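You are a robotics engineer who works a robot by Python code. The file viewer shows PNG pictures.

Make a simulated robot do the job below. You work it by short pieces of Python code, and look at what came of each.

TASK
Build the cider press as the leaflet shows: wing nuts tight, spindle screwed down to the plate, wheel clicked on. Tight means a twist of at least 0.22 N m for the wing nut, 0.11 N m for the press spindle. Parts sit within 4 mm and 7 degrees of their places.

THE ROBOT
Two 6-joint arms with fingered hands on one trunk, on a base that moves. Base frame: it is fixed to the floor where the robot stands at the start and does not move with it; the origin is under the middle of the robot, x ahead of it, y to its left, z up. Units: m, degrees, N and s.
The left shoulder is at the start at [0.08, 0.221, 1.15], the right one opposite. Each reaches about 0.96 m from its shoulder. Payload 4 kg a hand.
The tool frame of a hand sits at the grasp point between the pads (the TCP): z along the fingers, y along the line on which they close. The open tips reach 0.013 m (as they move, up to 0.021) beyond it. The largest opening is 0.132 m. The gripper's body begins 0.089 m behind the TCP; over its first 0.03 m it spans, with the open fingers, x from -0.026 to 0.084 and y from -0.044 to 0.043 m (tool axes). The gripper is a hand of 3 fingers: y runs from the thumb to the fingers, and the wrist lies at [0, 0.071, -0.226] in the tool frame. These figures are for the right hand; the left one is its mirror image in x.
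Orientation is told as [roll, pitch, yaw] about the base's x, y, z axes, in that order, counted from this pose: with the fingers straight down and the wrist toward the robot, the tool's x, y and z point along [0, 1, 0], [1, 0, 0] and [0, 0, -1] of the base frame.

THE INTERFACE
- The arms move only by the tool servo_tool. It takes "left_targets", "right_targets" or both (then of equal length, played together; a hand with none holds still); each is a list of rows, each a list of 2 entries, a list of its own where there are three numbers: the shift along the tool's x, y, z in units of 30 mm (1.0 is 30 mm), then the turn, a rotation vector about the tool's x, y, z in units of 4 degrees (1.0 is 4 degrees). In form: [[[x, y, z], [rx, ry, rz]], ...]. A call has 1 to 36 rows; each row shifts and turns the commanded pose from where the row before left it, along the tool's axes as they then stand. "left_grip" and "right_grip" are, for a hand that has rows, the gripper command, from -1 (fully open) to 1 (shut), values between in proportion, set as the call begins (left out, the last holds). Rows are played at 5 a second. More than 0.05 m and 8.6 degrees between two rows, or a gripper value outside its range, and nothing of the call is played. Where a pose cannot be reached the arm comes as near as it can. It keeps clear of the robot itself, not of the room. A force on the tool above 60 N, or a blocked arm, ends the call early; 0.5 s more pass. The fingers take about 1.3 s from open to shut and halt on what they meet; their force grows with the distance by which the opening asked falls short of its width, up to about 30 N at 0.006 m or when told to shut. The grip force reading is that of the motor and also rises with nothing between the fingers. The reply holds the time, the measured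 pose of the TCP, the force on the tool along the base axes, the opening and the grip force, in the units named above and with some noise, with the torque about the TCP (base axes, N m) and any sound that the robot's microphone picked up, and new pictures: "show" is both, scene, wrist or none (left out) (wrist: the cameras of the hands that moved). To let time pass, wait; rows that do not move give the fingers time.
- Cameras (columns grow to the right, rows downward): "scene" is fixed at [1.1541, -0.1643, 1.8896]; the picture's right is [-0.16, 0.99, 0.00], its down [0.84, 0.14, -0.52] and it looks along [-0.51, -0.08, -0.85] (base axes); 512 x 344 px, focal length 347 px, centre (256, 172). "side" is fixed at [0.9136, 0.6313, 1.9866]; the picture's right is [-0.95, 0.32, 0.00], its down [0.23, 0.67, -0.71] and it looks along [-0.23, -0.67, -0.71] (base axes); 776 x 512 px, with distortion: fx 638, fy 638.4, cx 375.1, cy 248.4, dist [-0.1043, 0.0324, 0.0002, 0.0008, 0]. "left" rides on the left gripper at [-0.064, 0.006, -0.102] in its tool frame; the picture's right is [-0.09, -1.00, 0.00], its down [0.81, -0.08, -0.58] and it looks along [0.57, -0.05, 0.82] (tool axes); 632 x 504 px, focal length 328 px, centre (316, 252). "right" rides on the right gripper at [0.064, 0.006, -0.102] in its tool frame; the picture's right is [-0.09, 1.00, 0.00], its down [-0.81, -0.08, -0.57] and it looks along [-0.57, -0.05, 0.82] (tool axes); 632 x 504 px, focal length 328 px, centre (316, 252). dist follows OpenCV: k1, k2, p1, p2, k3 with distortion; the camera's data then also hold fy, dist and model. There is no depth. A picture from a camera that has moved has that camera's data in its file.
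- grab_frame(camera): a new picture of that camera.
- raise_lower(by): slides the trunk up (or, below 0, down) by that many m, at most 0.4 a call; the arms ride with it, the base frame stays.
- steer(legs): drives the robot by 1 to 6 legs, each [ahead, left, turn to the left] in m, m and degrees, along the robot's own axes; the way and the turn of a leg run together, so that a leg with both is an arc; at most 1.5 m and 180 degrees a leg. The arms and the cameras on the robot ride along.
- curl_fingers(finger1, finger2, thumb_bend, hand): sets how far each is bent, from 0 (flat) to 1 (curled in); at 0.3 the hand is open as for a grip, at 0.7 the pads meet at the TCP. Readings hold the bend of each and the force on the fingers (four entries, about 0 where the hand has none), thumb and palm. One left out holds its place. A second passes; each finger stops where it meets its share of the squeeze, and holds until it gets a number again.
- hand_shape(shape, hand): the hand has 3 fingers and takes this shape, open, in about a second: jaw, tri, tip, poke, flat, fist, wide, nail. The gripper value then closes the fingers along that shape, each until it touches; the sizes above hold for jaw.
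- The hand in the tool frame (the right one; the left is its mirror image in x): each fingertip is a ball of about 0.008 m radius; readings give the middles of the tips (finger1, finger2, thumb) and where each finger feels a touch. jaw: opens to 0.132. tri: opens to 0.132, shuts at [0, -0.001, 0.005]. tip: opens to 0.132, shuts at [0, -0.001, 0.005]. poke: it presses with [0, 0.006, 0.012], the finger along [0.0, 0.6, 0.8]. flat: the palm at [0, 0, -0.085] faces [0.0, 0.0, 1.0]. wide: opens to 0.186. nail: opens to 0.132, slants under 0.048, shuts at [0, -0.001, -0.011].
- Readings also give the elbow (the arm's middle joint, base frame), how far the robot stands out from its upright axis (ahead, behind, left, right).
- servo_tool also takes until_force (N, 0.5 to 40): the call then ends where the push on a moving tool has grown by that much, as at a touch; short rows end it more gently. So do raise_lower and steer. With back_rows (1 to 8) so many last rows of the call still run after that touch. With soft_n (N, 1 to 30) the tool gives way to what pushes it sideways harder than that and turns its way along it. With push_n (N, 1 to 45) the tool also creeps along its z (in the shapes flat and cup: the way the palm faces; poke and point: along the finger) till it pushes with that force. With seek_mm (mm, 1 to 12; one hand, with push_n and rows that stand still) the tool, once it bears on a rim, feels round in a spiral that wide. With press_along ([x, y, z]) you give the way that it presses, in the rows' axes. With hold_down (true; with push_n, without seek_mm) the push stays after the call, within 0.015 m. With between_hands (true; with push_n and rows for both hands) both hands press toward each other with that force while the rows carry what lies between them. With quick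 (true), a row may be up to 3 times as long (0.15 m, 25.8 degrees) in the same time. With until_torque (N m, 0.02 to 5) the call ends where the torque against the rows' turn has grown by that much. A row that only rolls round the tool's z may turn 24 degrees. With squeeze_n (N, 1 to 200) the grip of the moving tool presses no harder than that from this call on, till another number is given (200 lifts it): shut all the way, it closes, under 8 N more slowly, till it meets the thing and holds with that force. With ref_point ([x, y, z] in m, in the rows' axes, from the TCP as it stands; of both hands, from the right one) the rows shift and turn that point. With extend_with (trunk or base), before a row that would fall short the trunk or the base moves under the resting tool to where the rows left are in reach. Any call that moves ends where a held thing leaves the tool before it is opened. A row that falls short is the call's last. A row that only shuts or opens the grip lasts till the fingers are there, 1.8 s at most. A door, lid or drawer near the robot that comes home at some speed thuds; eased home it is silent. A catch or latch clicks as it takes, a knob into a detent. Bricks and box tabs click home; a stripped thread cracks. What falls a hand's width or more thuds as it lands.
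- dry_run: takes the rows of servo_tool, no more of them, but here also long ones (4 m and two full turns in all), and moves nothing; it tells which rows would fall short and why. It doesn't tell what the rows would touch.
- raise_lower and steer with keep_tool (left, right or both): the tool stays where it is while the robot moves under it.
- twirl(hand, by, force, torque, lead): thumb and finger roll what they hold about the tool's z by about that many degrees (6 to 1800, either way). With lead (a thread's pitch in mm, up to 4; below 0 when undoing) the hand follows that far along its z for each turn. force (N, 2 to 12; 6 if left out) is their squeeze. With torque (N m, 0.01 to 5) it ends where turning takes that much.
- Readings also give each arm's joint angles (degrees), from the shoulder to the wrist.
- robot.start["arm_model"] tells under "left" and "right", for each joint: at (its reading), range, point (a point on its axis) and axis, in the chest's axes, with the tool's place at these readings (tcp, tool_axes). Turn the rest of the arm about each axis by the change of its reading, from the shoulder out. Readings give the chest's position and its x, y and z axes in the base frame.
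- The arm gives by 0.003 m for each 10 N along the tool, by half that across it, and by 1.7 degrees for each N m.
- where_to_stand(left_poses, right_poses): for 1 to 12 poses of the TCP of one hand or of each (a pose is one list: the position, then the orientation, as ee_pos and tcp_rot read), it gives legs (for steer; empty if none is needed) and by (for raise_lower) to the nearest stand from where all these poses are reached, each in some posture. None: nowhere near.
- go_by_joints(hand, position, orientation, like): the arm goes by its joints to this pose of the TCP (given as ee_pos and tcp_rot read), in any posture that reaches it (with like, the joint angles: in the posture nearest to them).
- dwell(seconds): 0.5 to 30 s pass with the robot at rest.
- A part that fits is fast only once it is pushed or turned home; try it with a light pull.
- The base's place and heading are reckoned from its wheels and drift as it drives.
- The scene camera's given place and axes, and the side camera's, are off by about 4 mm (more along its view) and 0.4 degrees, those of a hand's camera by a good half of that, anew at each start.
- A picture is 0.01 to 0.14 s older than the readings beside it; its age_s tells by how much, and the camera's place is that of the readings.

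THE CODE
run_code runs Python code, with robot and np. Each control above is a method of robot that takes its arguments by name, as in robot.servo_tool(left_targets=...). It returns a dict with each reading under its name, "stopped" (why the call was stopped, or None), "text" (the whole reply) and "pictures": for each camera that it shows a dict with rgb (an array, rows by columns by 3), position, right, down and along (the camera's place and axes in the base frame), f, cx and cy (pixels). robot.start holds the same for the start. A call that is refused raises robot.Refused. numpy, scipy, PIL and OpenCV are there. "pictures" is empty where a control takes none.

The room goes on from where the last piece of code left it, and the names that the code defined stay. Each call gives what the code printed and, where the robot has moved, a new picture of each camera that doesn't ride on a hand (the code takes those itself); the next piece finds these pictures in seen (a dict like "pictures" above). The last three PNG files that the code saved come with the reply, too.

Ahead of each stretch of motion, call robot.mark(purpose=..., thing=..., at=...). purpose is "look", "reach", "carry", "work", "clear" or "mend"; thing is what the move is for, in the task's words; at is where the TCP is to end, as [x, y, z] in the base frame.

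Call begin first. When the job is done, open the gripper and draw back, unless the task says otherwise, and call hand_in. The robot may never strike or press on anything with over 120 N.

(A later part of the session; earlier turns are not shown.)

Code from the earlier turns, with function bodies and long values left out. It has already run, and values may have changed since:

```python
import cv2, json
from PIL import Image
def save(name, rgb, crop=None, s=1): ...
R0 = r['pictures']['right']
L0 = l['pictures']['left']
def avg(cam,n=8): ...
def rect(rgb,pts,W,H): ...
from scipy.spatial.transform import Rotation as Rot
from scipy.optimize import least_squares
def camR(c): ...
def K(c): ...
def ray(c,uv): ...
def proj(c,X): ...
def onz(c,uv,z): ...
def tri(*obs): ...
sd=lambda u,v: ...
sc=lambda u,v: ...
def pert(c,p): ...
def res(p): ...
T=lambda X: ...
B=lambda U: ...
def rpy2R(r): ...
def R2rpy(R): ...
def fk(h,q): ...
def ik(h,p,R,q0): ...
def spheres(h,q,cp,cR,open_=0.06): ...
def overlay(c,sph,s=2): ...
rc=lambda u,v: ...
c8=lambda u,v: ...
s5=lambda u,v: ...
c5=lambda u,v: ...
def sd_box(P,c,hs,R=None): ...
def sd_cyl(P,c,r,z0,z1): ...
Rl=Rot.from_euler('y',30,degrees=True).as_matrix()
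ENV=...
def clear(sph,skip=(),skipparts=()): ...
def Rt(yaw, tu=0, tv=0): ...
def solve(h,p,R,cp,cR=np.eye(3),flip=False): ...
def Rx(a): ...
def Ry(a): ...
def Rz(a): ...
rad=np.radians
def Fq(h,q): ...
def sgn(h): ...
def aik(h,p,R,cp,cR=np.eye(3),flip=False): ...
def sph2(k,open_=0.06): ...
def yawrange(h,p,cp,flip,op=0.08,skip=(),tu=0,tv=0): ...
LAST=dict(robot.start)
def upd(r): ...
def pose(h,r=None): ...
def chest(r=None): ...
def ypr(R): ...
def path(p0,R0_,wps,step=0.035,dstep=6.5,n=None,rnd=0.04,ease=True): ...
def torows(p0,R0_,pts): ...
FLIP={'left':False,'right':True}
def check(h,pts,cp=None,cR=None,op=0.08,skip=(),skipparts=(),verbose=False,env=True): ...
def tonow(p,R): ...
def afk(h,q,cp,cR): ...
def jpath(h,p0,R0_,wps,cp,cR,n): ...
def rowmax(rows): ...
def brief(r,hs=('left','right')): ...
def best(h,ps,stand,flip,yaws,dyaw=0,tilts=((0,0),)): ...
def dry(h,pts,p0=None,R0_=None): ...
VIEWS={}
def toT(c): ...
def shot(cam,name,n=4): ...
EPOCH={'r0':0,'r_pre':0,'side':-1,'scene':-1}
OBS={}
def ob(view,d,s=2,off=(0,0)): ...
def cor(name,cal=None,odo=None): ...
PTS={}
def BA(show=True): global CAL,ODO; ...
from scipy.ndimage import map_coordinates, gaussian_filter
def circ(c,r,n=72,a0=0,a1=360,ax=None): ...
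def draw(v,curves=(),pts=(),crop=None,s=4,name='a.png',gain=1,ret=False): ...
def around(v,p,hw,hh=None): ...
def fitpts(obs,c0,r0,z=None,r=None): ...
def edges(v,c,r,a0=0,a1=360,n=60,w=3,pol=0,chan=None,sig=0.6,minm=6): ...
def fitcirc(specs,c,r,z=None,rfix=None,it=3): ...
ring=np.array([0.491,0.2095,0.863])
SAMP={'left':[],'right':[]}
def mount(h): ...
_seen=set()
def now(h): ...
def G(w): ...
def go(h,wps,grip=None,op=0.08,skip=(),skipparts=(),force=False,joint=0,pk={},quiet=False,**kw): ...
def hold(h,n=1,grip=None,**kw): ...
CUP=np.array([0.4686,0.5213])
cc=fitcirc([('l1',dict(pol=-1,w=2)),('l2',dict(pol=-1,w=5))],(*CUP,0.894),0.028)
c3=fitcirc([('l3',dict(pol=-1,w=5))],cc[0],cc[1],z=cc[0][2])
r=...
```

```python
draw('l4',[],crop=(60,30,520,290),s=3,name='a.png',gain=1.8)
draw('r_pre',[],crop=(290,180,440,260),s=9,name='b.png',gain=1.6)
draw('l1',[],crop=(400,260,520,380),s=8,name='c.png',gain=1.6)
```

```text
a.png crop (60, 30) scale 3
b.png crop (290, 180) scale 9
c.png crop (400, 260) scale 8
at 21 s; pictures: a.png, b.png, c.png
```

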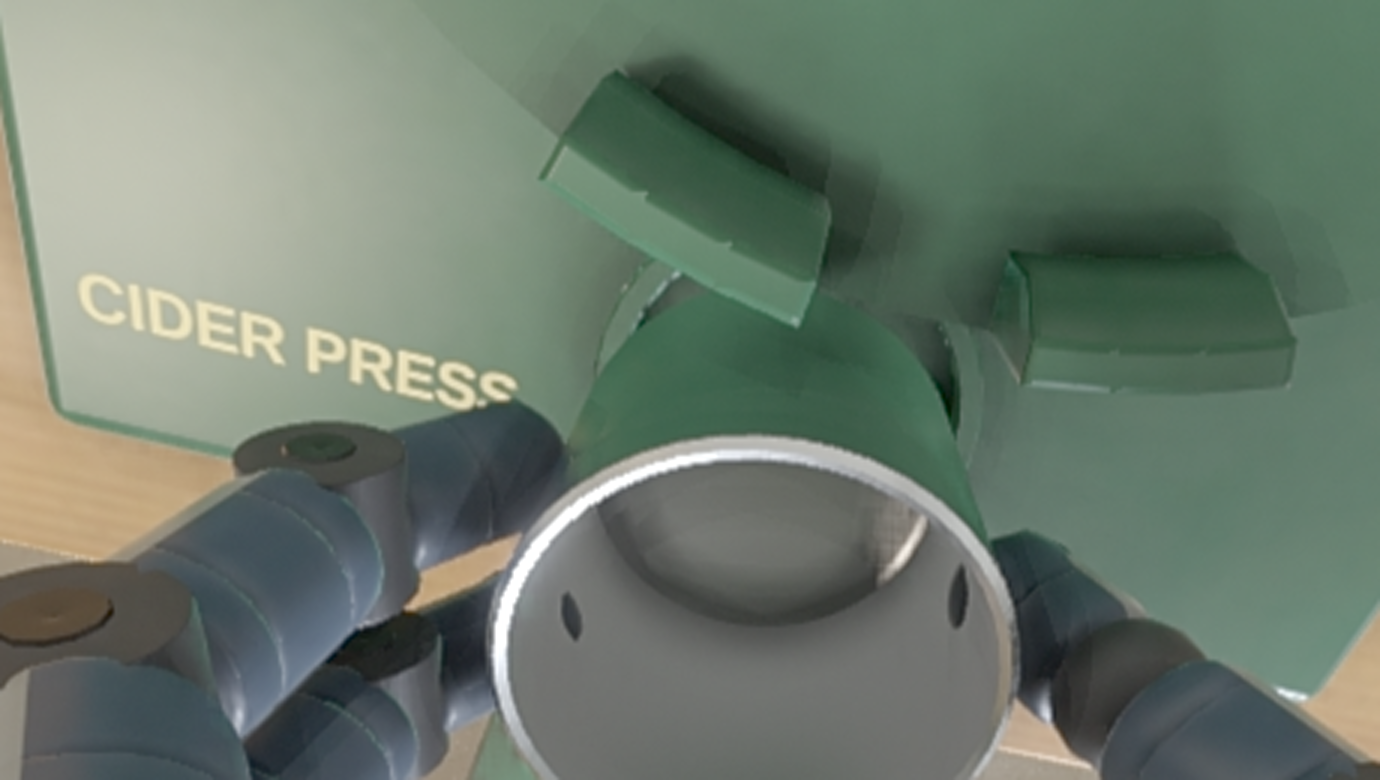

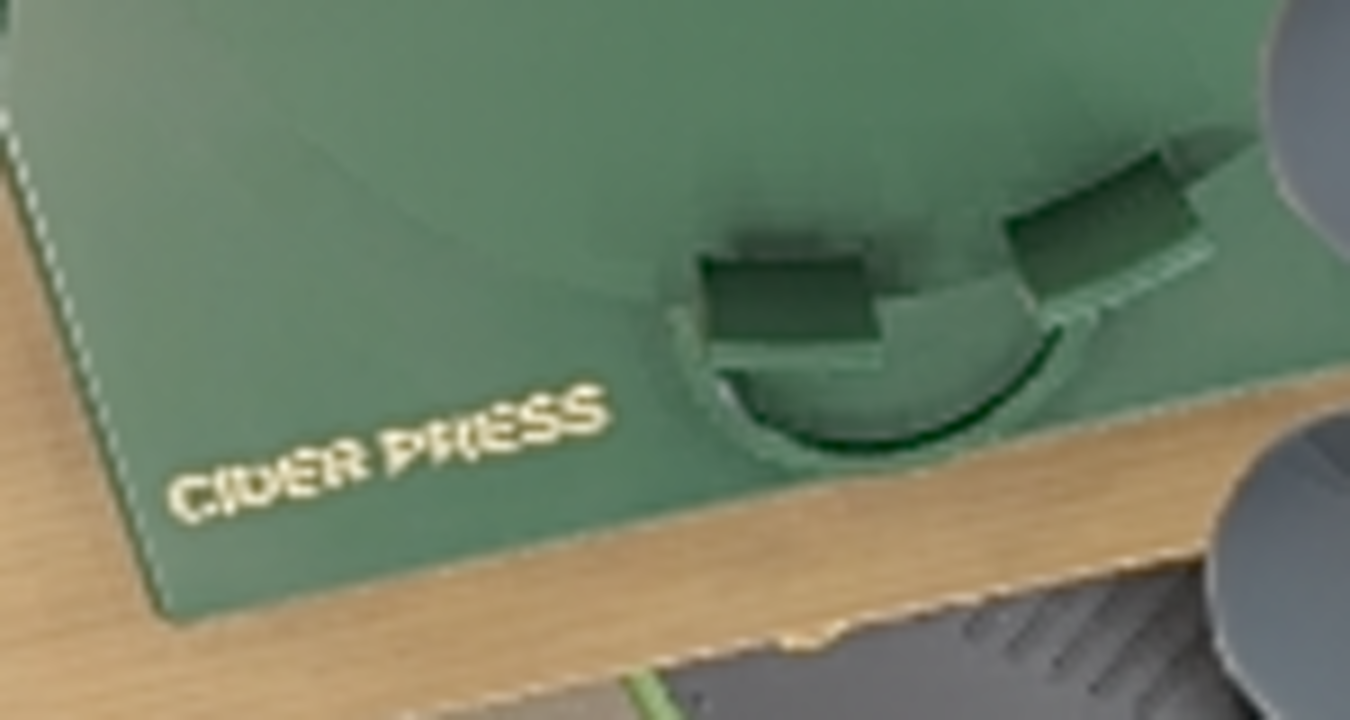

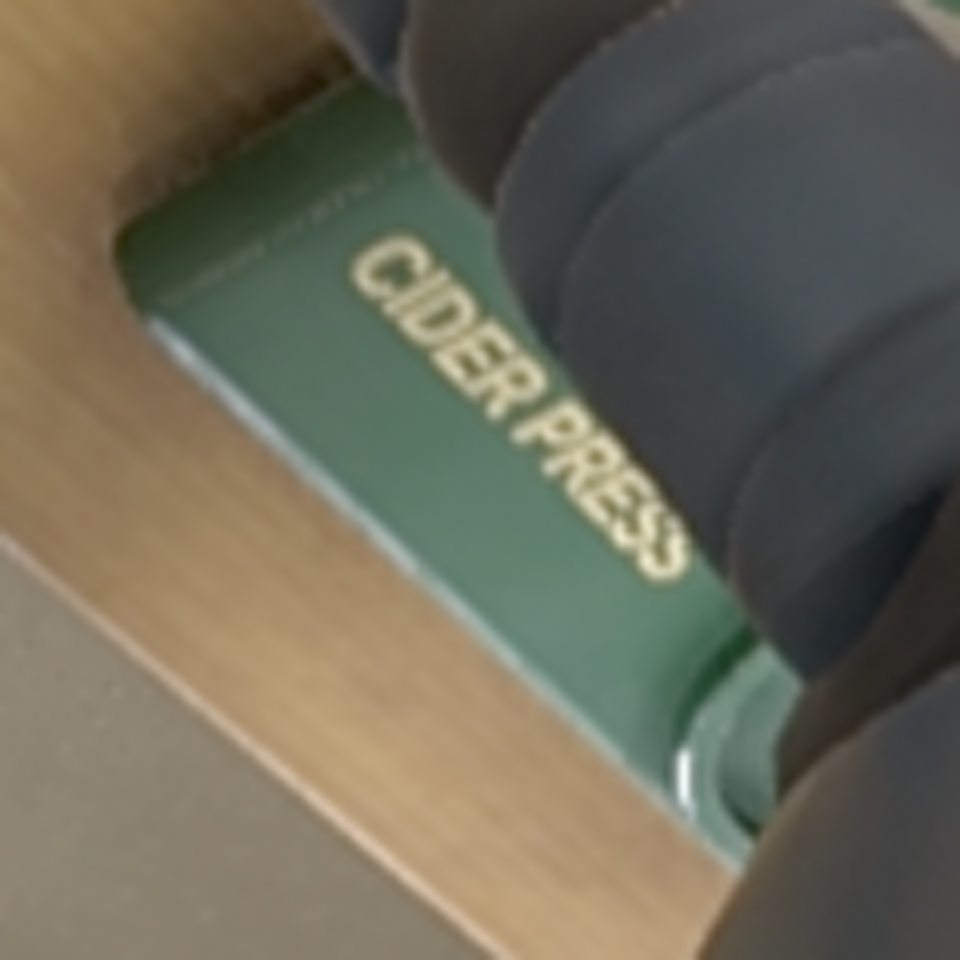

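```python
ob('l4',{'txt C':(100,300),'txt P':(313,372),'txt D':(168,319),'base FL':(54,416),'base FR':(1309,702),'lugL ib':(616,72),'lugR ib':(1011,253),'lugR ob':(1238,254),'lugL ot':(541,180),'lugL it':(799,326),'lugR it':(1024,386),'lugR ot':(1291,386)},3,(60,30))
ob('r_pre',{'txt C':(192,498),'txt P':(393,471),'txt D':(257,484),'base FL':(167,628),'lugL ib':(697,256),'lugR ib':(1002,223),'lugR ob':(1160,149),'lugL ot':(709,367),'lugL it':(884,366),'lugR it':(1044,320),'lugR ot':(1214,254)},9,(290,180))
ob('l1',{'txt C':(385,267),'txt P':(520,438),'txt D':(437,328),'base FL':(143,319)},8,(400,260))
OBS.pop(('l1','cup top'));
BA()
pc=(PTS['rodL top']+PTS['rodR top'])/2; print('centre',pc)
zr=PTS['txt C'][2]+0.005
rg=fitpts([('l4',np.array([(597,365),(612,312),(650,266),(979,400),(972,350),(972,455)])/3+(60,30)),('r_pre',np.array([(668,330),(700,410),(780,468),(880,478),(990,447),(1070,375),(1097,320)])/9+(290,180)),('r1',np.array([(640,309),(700,319),(748,375),(700,447),(620,465)])/7+(299,291))],(0.491,0.21,zr),0.033,z=zr); print(rg)
p,R=now('left')
c4=fitcirc([('l4',dict(pol=-1,w=3))],(0.4895,0.2115,p[2]+0.0215),0.0273,rfix=0.0273); print(c4,c4[0]-p)
cc=fitcirc([('l1',dict(pol=-1,w=2)),('l2',dict(pol=-1,w=2))],(0.4696,0.5217,0.8955),0.0273); print(cc)
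draw('l4',[circ(rg[0],rg[1]),circ(c4[0],c4[1]),circ(c4[0]-[0,0,0.053],c4[1])],crop=(180,60,460,340),s=4,gain=1.8)
```

```text
left [-0.5  0.6 -0.6] [0.16 0.   0.23]
right [-0.1 -0.7  1.1] [ 0.03  0.05 -0.13]
side [ 1.2 -0.1 -4.1] [-0.08 -0.29  0.06]
scene [ 2.4 -0.2  0.4] [ 0.02 -0.53  0.11]
odo {0: (array([ 3.1, -1.9]), np.float64(-0.3))}
table corner FL [0.4159 0.597  0.8392] {'side': 2.0, 'scene': 0.5, 'l1': 0.5}
base FL [0.4562 0.336  0.8575] {'side': 1.0, 'scene': 0.5, 'r_pre': 0.7, 'l1': 0.5, 'l4': 0.3}
base BL [0.7005 0.3353 0.8545] {'side': 0.4, 'scene': 1.4, 'r_pre': 0.4, 'r1': 0.6}
base FR [0.4544 0.0825 0.8585] {'side': 0.1, 'scene': 0.9, 'r1': 0.7, 'l4': 0.4}
rodL top [0.6166 0.3152 1.1175] {'side': 0.5, 'scene': 0.2, 'r_pre': 0.2}
rodR top [0.6139 0.1    1.1175] {'side': 0.6, 'scene': 0.2, 'r1': 0.3}
rodL shoulder [0.6165 0.3153 1.0096] {'side': 0.3, 'scene': 0.1, 'r_pre': 0.2, 'r1': 0.4}
cup top [0.4673 0.5218 0.8947] {'side': 0.2, 'scene': 1.0, 'r1': 0.3}
sleeve1 top [0.7206 0.4518 0.9201] {'side': 0.1, 'scene': 0.1, 'r_pre': 0.2, 'r1': 0.5}
sleeve2 top [0.7293 0.5113 0.9193] {'side': 0.1, 'scene': 0.1, 'r_pre': 0.1, 'r1': 0.3}
nut1 [0.6636 0.4715 0.8602] {'side': 0.3, 'scene': 0.3, 'r_pre': 0.5, 'r1': 1.1}
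nut2 [0.5958 0.5211 0.8621] {'side': 0.1, 'scene': 0.2, 'r_pre': 0.4, 'r1': 0.5}
spindle top [0.8115 0.4673 0.9644] {'side': 0.6, 'scene': 0.7, 'r1': 0.1}
board c1 [0.5397 0.4563 0.8495] {'side': 0.3, 'scene': 0.6, 'r_pre': 0.3, 'l1': 0.4, 'l2': 0.3}
board c2 [0.5564 0.5615 0.8513] {'side': 0.2, 'scene': 0.5, 'r_pre': 0.1}
board c3 [0.8691 0.5129 0.8457] {'side': 0.2, 'scene': 0.2}
leaf TL [0.9281 0.3564 1.1031] {'side': 0.2, 'scene': 0.2}
leaf TR [ 0.9234 -0.0629  1.1033] {'side': 0.8, 'scene': 0.1, 'r1': 0.1}
leaf BL [0.7774 0.3584 0.8503] {'side': 0.0, 'scene': 0.0}
leaf BR [ 0.7714 -0.0614  0.8477] {'side': 0.3, 'scene': 0.8, 'r1': 0.4, 'r0': 0.6}
leaf foot [0.9679 0.3545 0.8414] {'side': 0.1, 'scene': 0.1}
beam h1 [ 1.0067 -0.0749  0.8613] {'scene': 0.1, 'r1': 0.0}
beam h2 [1.0087 0.0335 0.8608] {'scene': 0.2, 'r1': 0.1}
leaf foot R [ 0.9623 -0.0641  0.8453] {'scene': 0.6, 'r1': 0.2}
base BR [0.7008 0.0782 0.8561] {'r_pre': 0.0, 'r1': 0.0}
rodR shoulder [0.6139 0.1    1.0096] {'r_pre': 0.1, 'r1': 0.1}
txt C [0.4803 0.3245 0.8582] {'l4': 0.1, 'r_pre': 0.3, 'l1': 0.0}
txt P [0.4767 0.2898 0.8587] {'l4': 0.2, 'r_pre': 0.7, 'l1': 0.4}
txt D [0.4801 0.3133 0.8591] {'l4': 0.2, 'r_pre': 0.1, 'l1': 0.4}
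lugL ib [0.5411 0.2373 0.9281] {'l4': 0.0, 'r_pre': 0.2}
lugR ib [0.5354 0.1982 0.9281] {'l4': 0.0, 'r_pre': 0.1}
lugR ob [0.5405 0.1771 0.9281] {'l4': 0.0, 'r_pre': 0.1}
lugL ot [0.5346 0.2396 0.9462] {'l4': 0.1, 'r_pre': 0.3}
lugL it [0.5286 0.2178 0.9453] {'l4': 0.0, 'r_pre': 0.1}
lugR it [0.5271 0.1963 0.9407] {'l4': 0.0, 'r_pre': 0.1}
lugR ot [0.5338 0.1755 0.9451] {'l4': 0.0, 'r_pre': 0.1}
centre [0.6152 0.2076 1.1175]
(array([0.4895, 0.2083, 0.8632]), np.float64(0.03366246551572436), 0.48)
(array([0.4914, 0.2123, 0.9456]), 0.0273, 0.78, [50]) [0.002  0.0022 0.0205]
(array([0.4693, 0.5225, 0.894 ]), 0.0275, 0.59, [56, 48])
a.png crop (180, 60) scale 4
at 21 s; pictures: a.png
```

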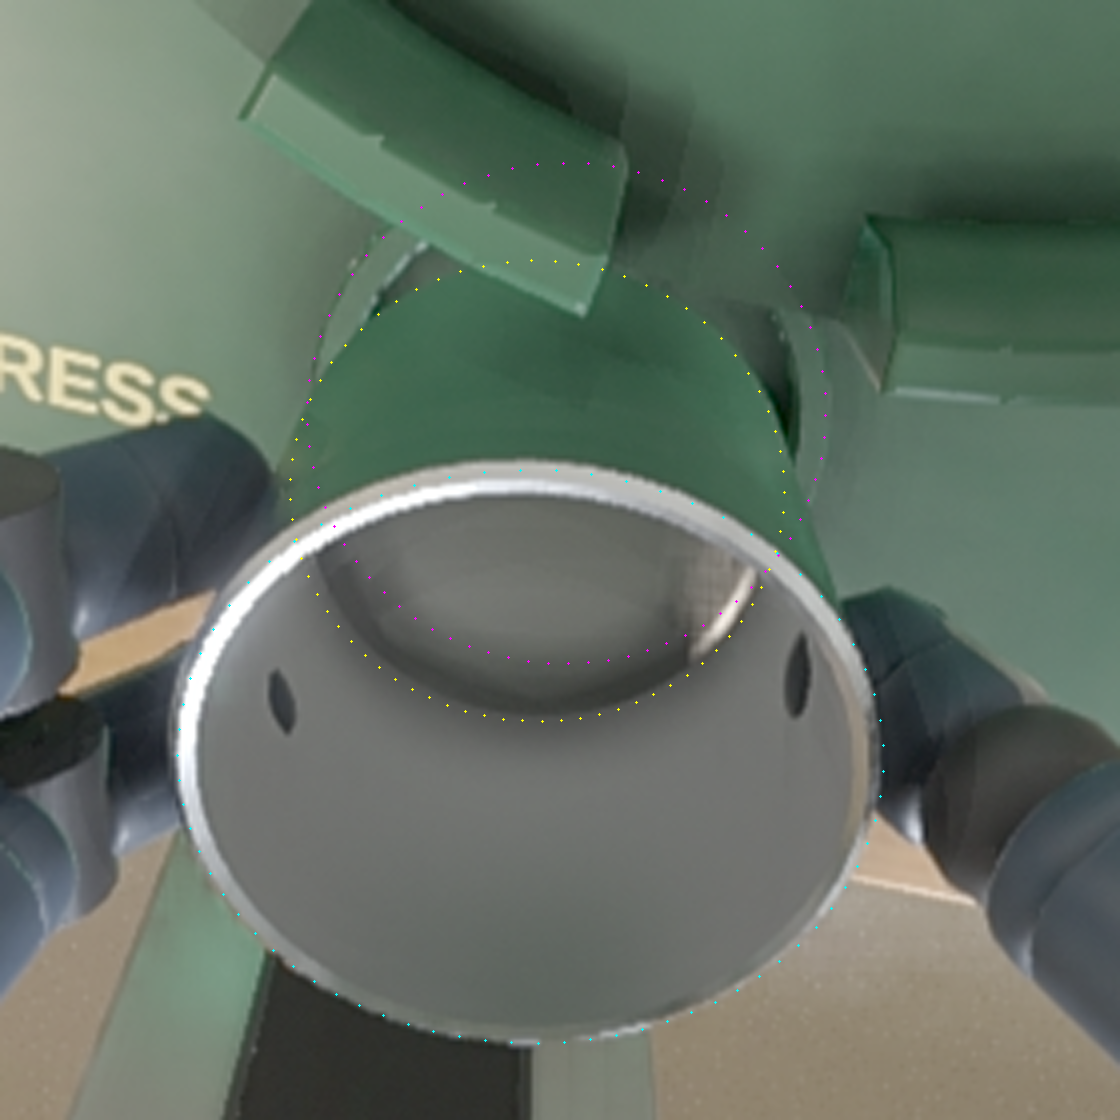

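```python
ENV['ped']=lambda P:sd_cyl(P,(0.6152,0.2076),0.088,0.83,0.93)
ENV['rods']=lambda P:np.minimum(sd_cyl(P,(0.6166,0.3152),0.009,0.83,1.118),sd_cyl(P,(0.6139,0.1),0.009,0.83,1.118))
ENV['table']=lambda P:sd_box(P,(0.732,-0.05,0.79),(0.32,0.648,0.05))
ENV['wall']=lambda P:1.047-P[:,0]
ENV['leaf']=lambda P:sd_box(P,(0.851,0.147,0.975),(0.004,0.212,0.149),Rl)
ENV['strut']=lambda P:sd_box(P,(0.868,0.147,0.855),(0.06,0.165,0.06),Rl)
ENV['leaf2']=lambda P:sd_box(P,(0.912,-0.453,0.975),(0.004,0.21,0.151),Rl)
ENV['beam']=lambda P:sd_box(P,(1.008,0.033,0.85),(0.018,0.13,0.011))
ENV['basket']=lambda P:sd_cyl(P,(0.82,-0.152),0.058,0.83,0.945)
r=go('left',[((0.4878,0.2068,0.908),Rt(98)),((0.4878,0.2068,0.886),Rt(98))],op=0.056,pk=dict(step=0.006,rnd=0.004),until_force=4)
v=shot('left','l5'); p,R=now('left')
c5=fitcirc([('l5',dict(pol=-1,w=3))],p+[0.002,0.002,0.0205],0.0273,rfix=0.0273); print(c5)
draw('l5',[circ(rg[0],rg[1]),circ(c5[0],c5[1])],crop=(180,60,460,340),s=4,gain=1.8)
```

```text
left rows 9 margin 28 max dq 1 clear (0.028, 'ped', 'fing', 0) q end [-30. -19.   0. 113.  32. -70. 124.]
STOPPED: stopped in row 9 (left hand): the force on the tool changed by as much as was asked; the commanded pose now lies on the row's line, as far along as the tool got
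left T [0.4876 0.2071 0.8946] [ 0.2 -0.2 97.8] F [-1.3 -0.2  0. ] M [0.031 0.066 0.   ] w 0.0494 gf 13.3 q [-31 -19   0 115  32 -72 125]
["left joints allow a turn about the tool's z of: [60.0, -30.0]", "stopped in row 9 (left hand): the force on the tool changed by as much as was asked; the commanded pose now lies on the row's line, as far along as the tool got"]
  at [0.4877 0.2072 0.8937] [ 0.18 -0.26 97.8 ] err mm [-0.1  0.4  7.7]
(array([0.4895, 0.2092, 0.9145]), 0.0273, 0.79, [49])
a.png crop (180, 60) scale 4
at 23 s; pictures: scene, side, a.png
```

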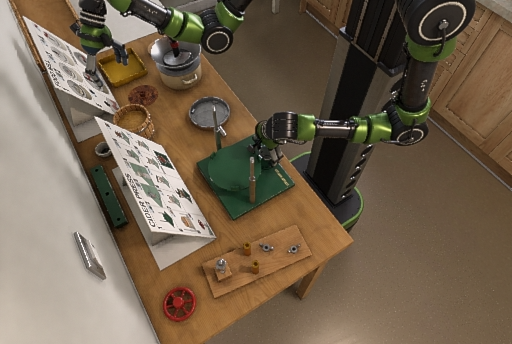

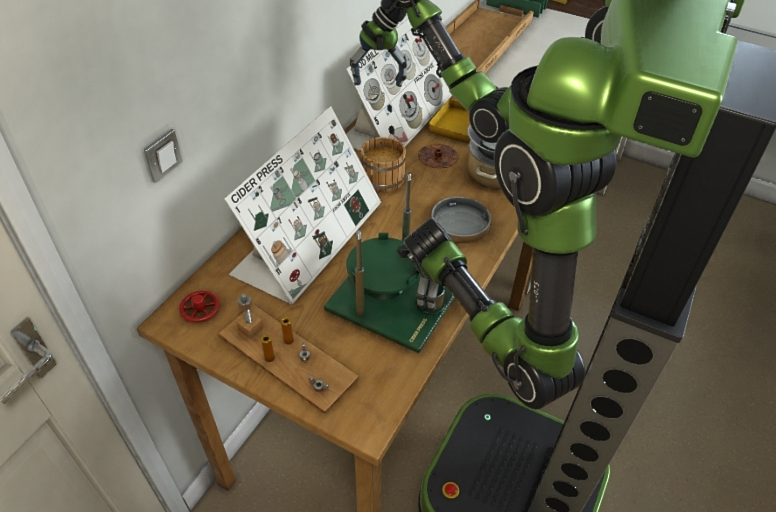

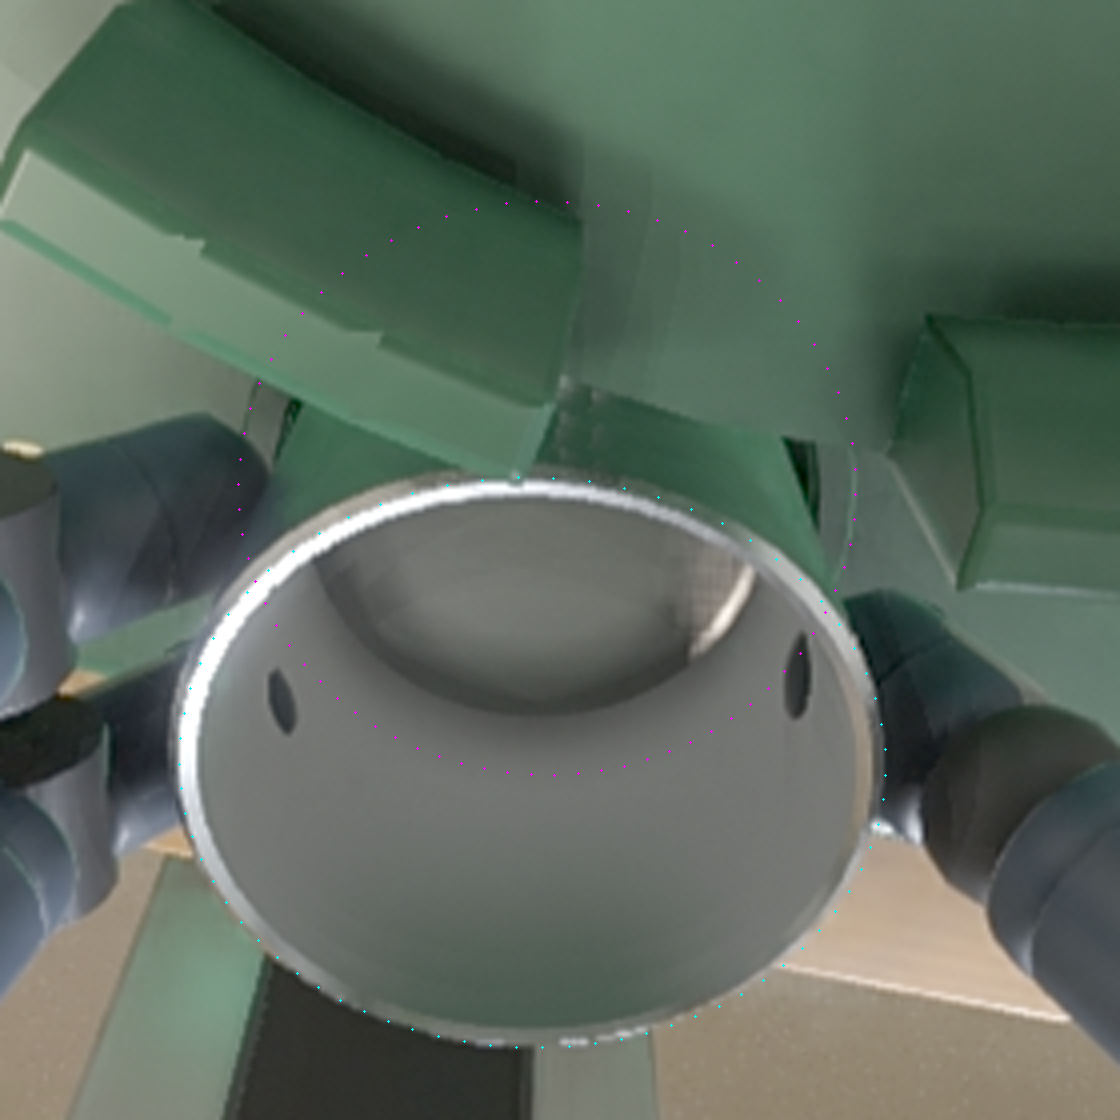

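```python
ob('l5',{'lugR ib':(931,316),'lugL ot':(0,222),'lugL it':(527,472)},4,(180,60))
for k,a,b in [('TL',(85,345),(222,437)),('TR',(428,65),(65,78)),('BR',(608,478),(405,280))]:
    print(k,tri((cor('side'),s5(*a)),(cor('scene'),c5_(*b) if False else (10+b[0]/5,b[1]/5))))
sp=[('r1',np.array([(343,8),(352,42),(380,72),(415,85),(447,72),(464,40),(466,10)])/2),('scene',np.array([(134,455),(160,398),(215,377),(175,505),(230,512)])/9+(80,100))]
sf=fitpts(sp,(0.958,-0.145,0.87),0.03); print(sf)
bk=fitcirc([('r1',dict(w=6,a0=0,a1=200)),('side',dict(w=2,a0=180,a1=360))],(0.82,-0.152,0.942),0.056); print(bk)
draw('r1',[circ(sf[0],sf[1]),circ(bk[0],bk[1])],crop=(80,0,420,200),s=4,gain=1.5)
draw('scene',[circ(sf[0],sf[1],30),circ(bk[0],bk[1],40)],crop=(80,90,170,180),s=10,gain=1.5,name='b.png')
```

```text
TL (array([ 0.9886, -0.2488,  1.0999]), [1.7, 1.7])
TR (array([ 0.9818, -0.6586,  1.1052]), [0.6, 0.6])
BR (array([ 0.8316, -0.6598,  0.8509]), [3.4, 3.4])
(array([ 0.955 , -0.1481,  0.8599]), np.float64(0.031663658138045565), 0.49)
(array([ 0.8238, -0.1604,  0.9386]), 0.059, 1.19, [59, 58])
a.png crop (80, 0) scale 4
b.png crop (80, 90) scale 10
at 23 s; pictures: a.png, b.png
```

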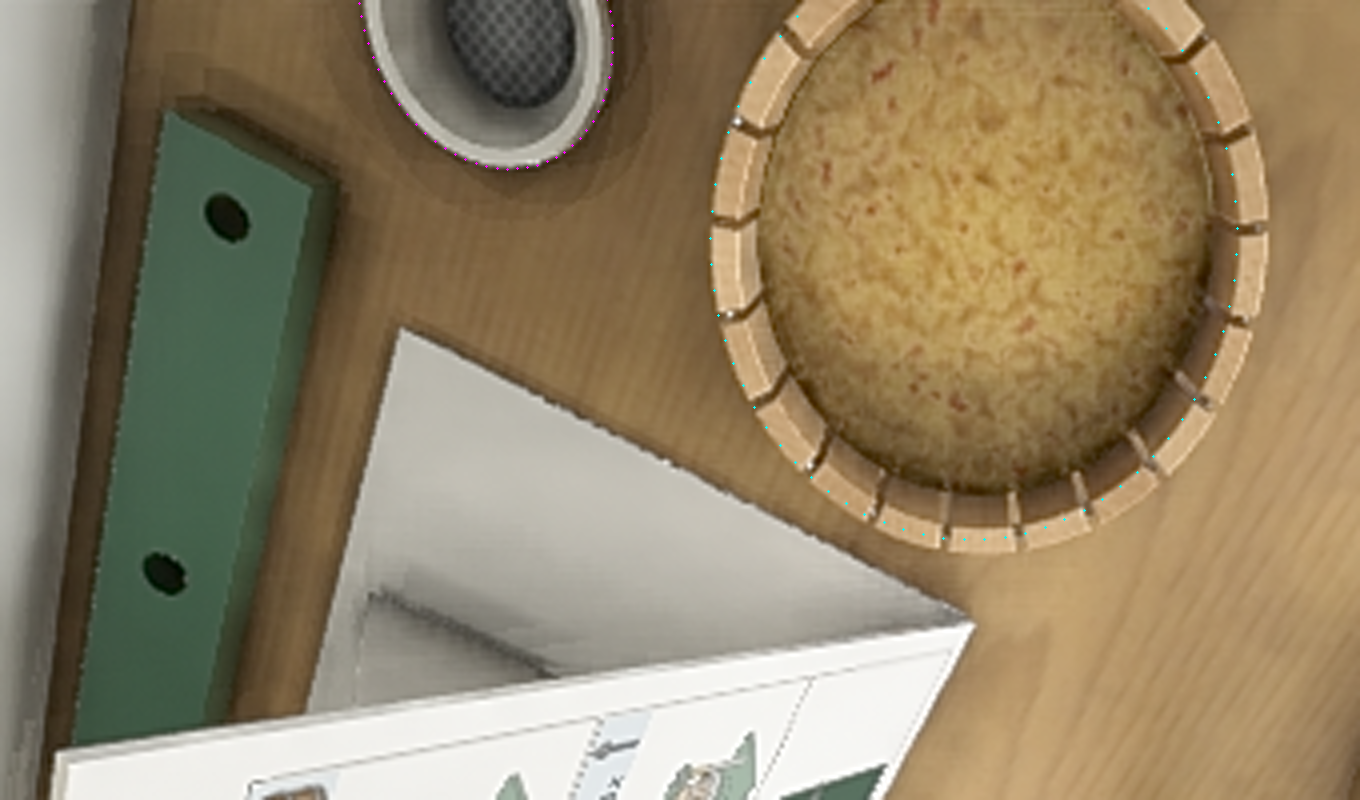

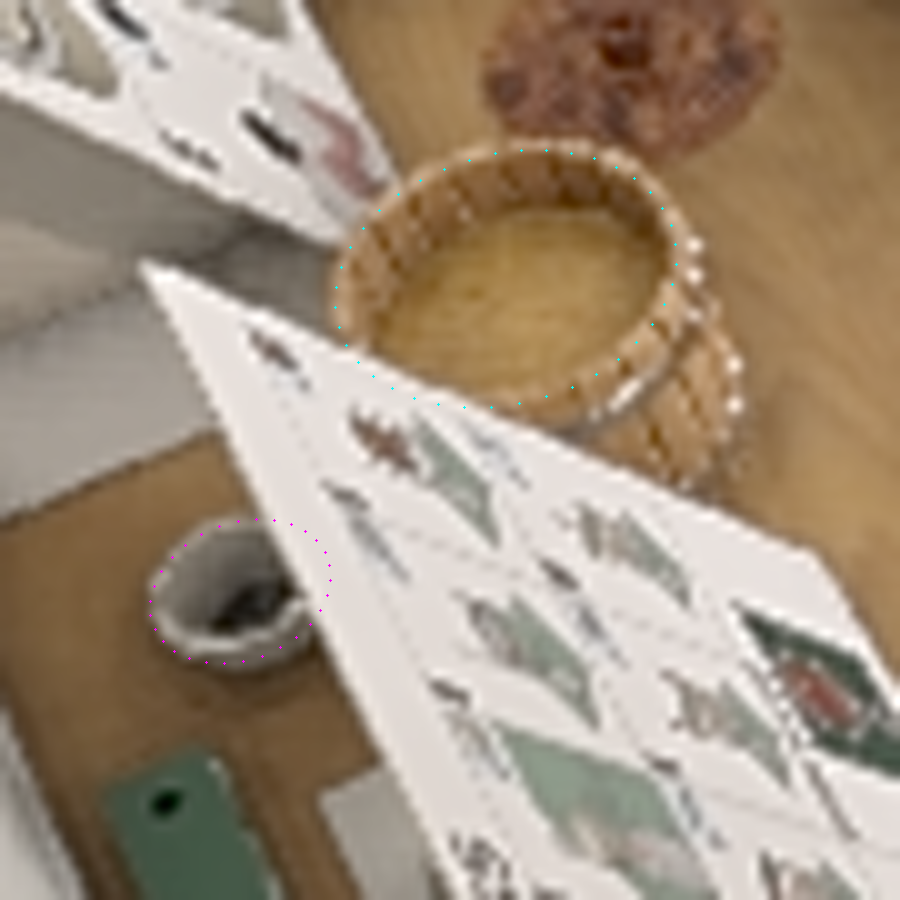

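```python
ENV['basket']=lambda P:sd_cyl(P,(0.822,-0.160),0.061,0.83,0.945)
ENV['leaf2']=lambda P:sd_box(P,(0.91,-0.455,0.975),(0.004,0.21,0.149),Rl)
ENV['cup']=lambda P:sd_cyl(P,(0.49,0.209),0.028,0.83,0.914)
ENV['sleeves']=lambda P:np.minimum(sd_cyl(P,(0.7206,0.4518),0.011,0.83,0.92),sd_cyl(P,(0.7293,0.5113),0.011,0.83,0.92))
def plan(h,wps,n=None,joint=0,**pk):
    p0,R0_=now(h); cp,cR=chest()
    pts=jpath(h,p0,R0_,wps,cp,cR,n) if joint else path(p0,R0_,wps,n=n,**pk)
    return dict(h=h,p0=p0,R0=R0_,pts=pts)
def pad(pl_,before=0,after=0):
    pl_['pts']=[(pl_['p0'],pl_['R0'])]*before+pl_['pts']+[pl_['pts'][-1]]*after; return pl_
def run(*pls,grips={},force=False,**kw):
    n=max(len(p['pts']) for p in pls); a={}
    for p in pls:
        pad(p,0,n-len(p['pts'])); a[p['h']+'_targets']=torows(p['p0'],p['R0'],p['pts'])
    d=robot.dry_run(**a)['text']
    if 'fall short' in d and not force: print('NOT RUN',d[:500]); return None
    for h,g in grips.items(): a[h+'_grip']=g
    r=upd(robot.servo_tool(**a,**kw)); brief(r,[p['h'] for p in pls])
    for pl_ in pls:
        p,R=now(pl_['h']); print('  at',p.round(4),ypr(R),'err mm',((p-pl_['pts'][-1][0])*1000).round(1))
    return r
def trunkcheck(h,p,R,dz,**kw):
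    cp,cR=chest(); w=(9,)
    for f in np.linspace(0,1,9):
        c=clear(sph2(aik(h,np.array(p)+[0,0,dz*f],R,cp+[0,0,dz*f],cR,FLIP[h]),kw.get('op',0.08)),skip=kw.get('skip',()),skipparts=kw.get('skipparts',()))
        if c[0]<w[0]: w=c+(f,)
    print(h,'trunk move clear',w)
PL=pad(plan('left',[((0.488,0.207,0.95),Rt(98)),((0.51,0.32,0.975),Rt(108)),((0.545,0.45,1.0),Rt(125)),((0.66,0.53,1.14),Rt(150))],rnd=0.03),2)
check('left',PL['pts'],skip=('cup',))
PR=pad(plan('right',[((0.89,-0.155,1.16),Rt(-148)),((0.955,-0.152,1.10),Rt(-148))],step=0.025),len(PL['pts'])-9)
check('right',PR['pts'],op=0.085)
trunkcheck('right',*PR['pts'][-1],-0.16,op=0.085); trunkcheck('left',*PL['pts'][-1],-0.16)
cp,cR=chest(); check('right',path((0.955,-0.152,0.94),Rt(-148),[((0.955,-0.148,0.862),Rt(-148))]),cp-[0,0,0.16],cR,op=0.085,verbose=True)
```

```text
left rows 19 margin 6 max dq 7 clear (0.021, 'rods', 'cam', 6) q end [  24.   13.    0.  125.   34. -109.  146.]
right rows 19 margin 12 max dq 7 clear (0.038, 'wall', 'fing', 18) q end [  14.   52.    0.   51. -151.   75.  -46.]
right trunk move clear (0.014, 'leaf2', 'cam', np.float64(0.625))
left trunk move clear (0.049, 'sleeves', 'fing', np.float64(1.0))
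0 [ 0.955 -0.151  0.924] [  14.   51.    0.   49. -151.   73.  -48.] 13 (0.013, 'basket', 'fing')
1 [ 0.955 -0.15   0.894] [  14.   51.    0.   45. -150.   68.  -50.] 14 (0.012, 'basket', 'fing')
2 [ 0.955 -0.149  0.872] [  13.   51.    0.   41. -150.   65.  -52.] 14 (0.012, 'basket', 'fing')
3 [ 0.955 -0.148  0.862] [  13.   51.    0.   39. -149.   63.  -53.] 15 (0.012, 'basket', 'fing')
right rows 4 margin 13 max dq 4 clear (0.012, 'basket', 'fing', 1) q end [  13.   51.    0.   39. -149.   63.  -53.]
at 23 s; pictures: none, as the robot has not moved
```

```python
PR=pad(plan('right',[((0.89,-0.15,1.16),Rt(-146)),((0.955,-0.147,1.10),Rt(-146))],step=0.025),len(PL['pts'])-9)
check('right',PR['pts'],op=0.08); trunkcheck('right',*PR['pts'][-1],-0.16,op=0.08)
robot.mark(purpose='clear',thing='juice cup',at=list(B((0.66,0.53,1.14))))
r=run(PL,PR,grips={'left':G(0.08),'right':G(0.08)})
v=shot('left','l6'); v=shot('right','r2')
draw('l6',s=2,name='a.png'); draw('r2',[circ(sf[0],sf[1])],s=2,name='b.png')
v=shot('side','s2'); EPOCH['s2']=-1; draw('s2',[circ((0.4895,0.2085,0.913),0.0275,30),circ((0.4895,0.2085,0.863),0.033,30)],crop=around('s2',(0.49,0.209,0.89),45),s=9,name='c.png')
```

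```text
right rows 19 margin 13 max dq 7 clear (0.04, 'wall', 'cam', 18) q end [  13.   52.    0.   51. -151.   75.  -48.]
right trunk move clear (0.016, 'basket', 'fing', np.float64(1.0))
left T [0.6589 0.5324 1.1401] [  0.4   0.3 149.7] F [-0.2 -0.2  0.1] M [-0.006 -0.022  0.03 ] w 0.0777 gf 0.1 q [  25   13    0  126   34 -110  145]
right T [ 0.9573 -0.1465  1.1012] [   0.1   -0.2 -146.2] F [-0.1 -0.2  0.1] M [ 0.043 -0.012 -0.01 ] w 0.0797 gf 0.0 q [  14   51    0   53 -151   76  -47]
["left joints allow a turn about the tool's z of: [10.0, -30.0]", "right joints allow a turn about the tool's z of: [20.0, -30.0]"]
  at [0.6596 0.5303 1.1399] [  0.32   0.26 149.78] err mm [-0.4  0.3 -0.1]
  at [ 0.9567 -0.1452  1.1011] [   0.06   -0.08 -146.28] err mm [1.7 1.8 1.1]
a.png crop (0, 0) scale 2
b.png crop (0, 0) scale 2
c.png crop (386, 250) scale 9
at 29 s; pictures: scene, side, a.png, b.png, c.png
```

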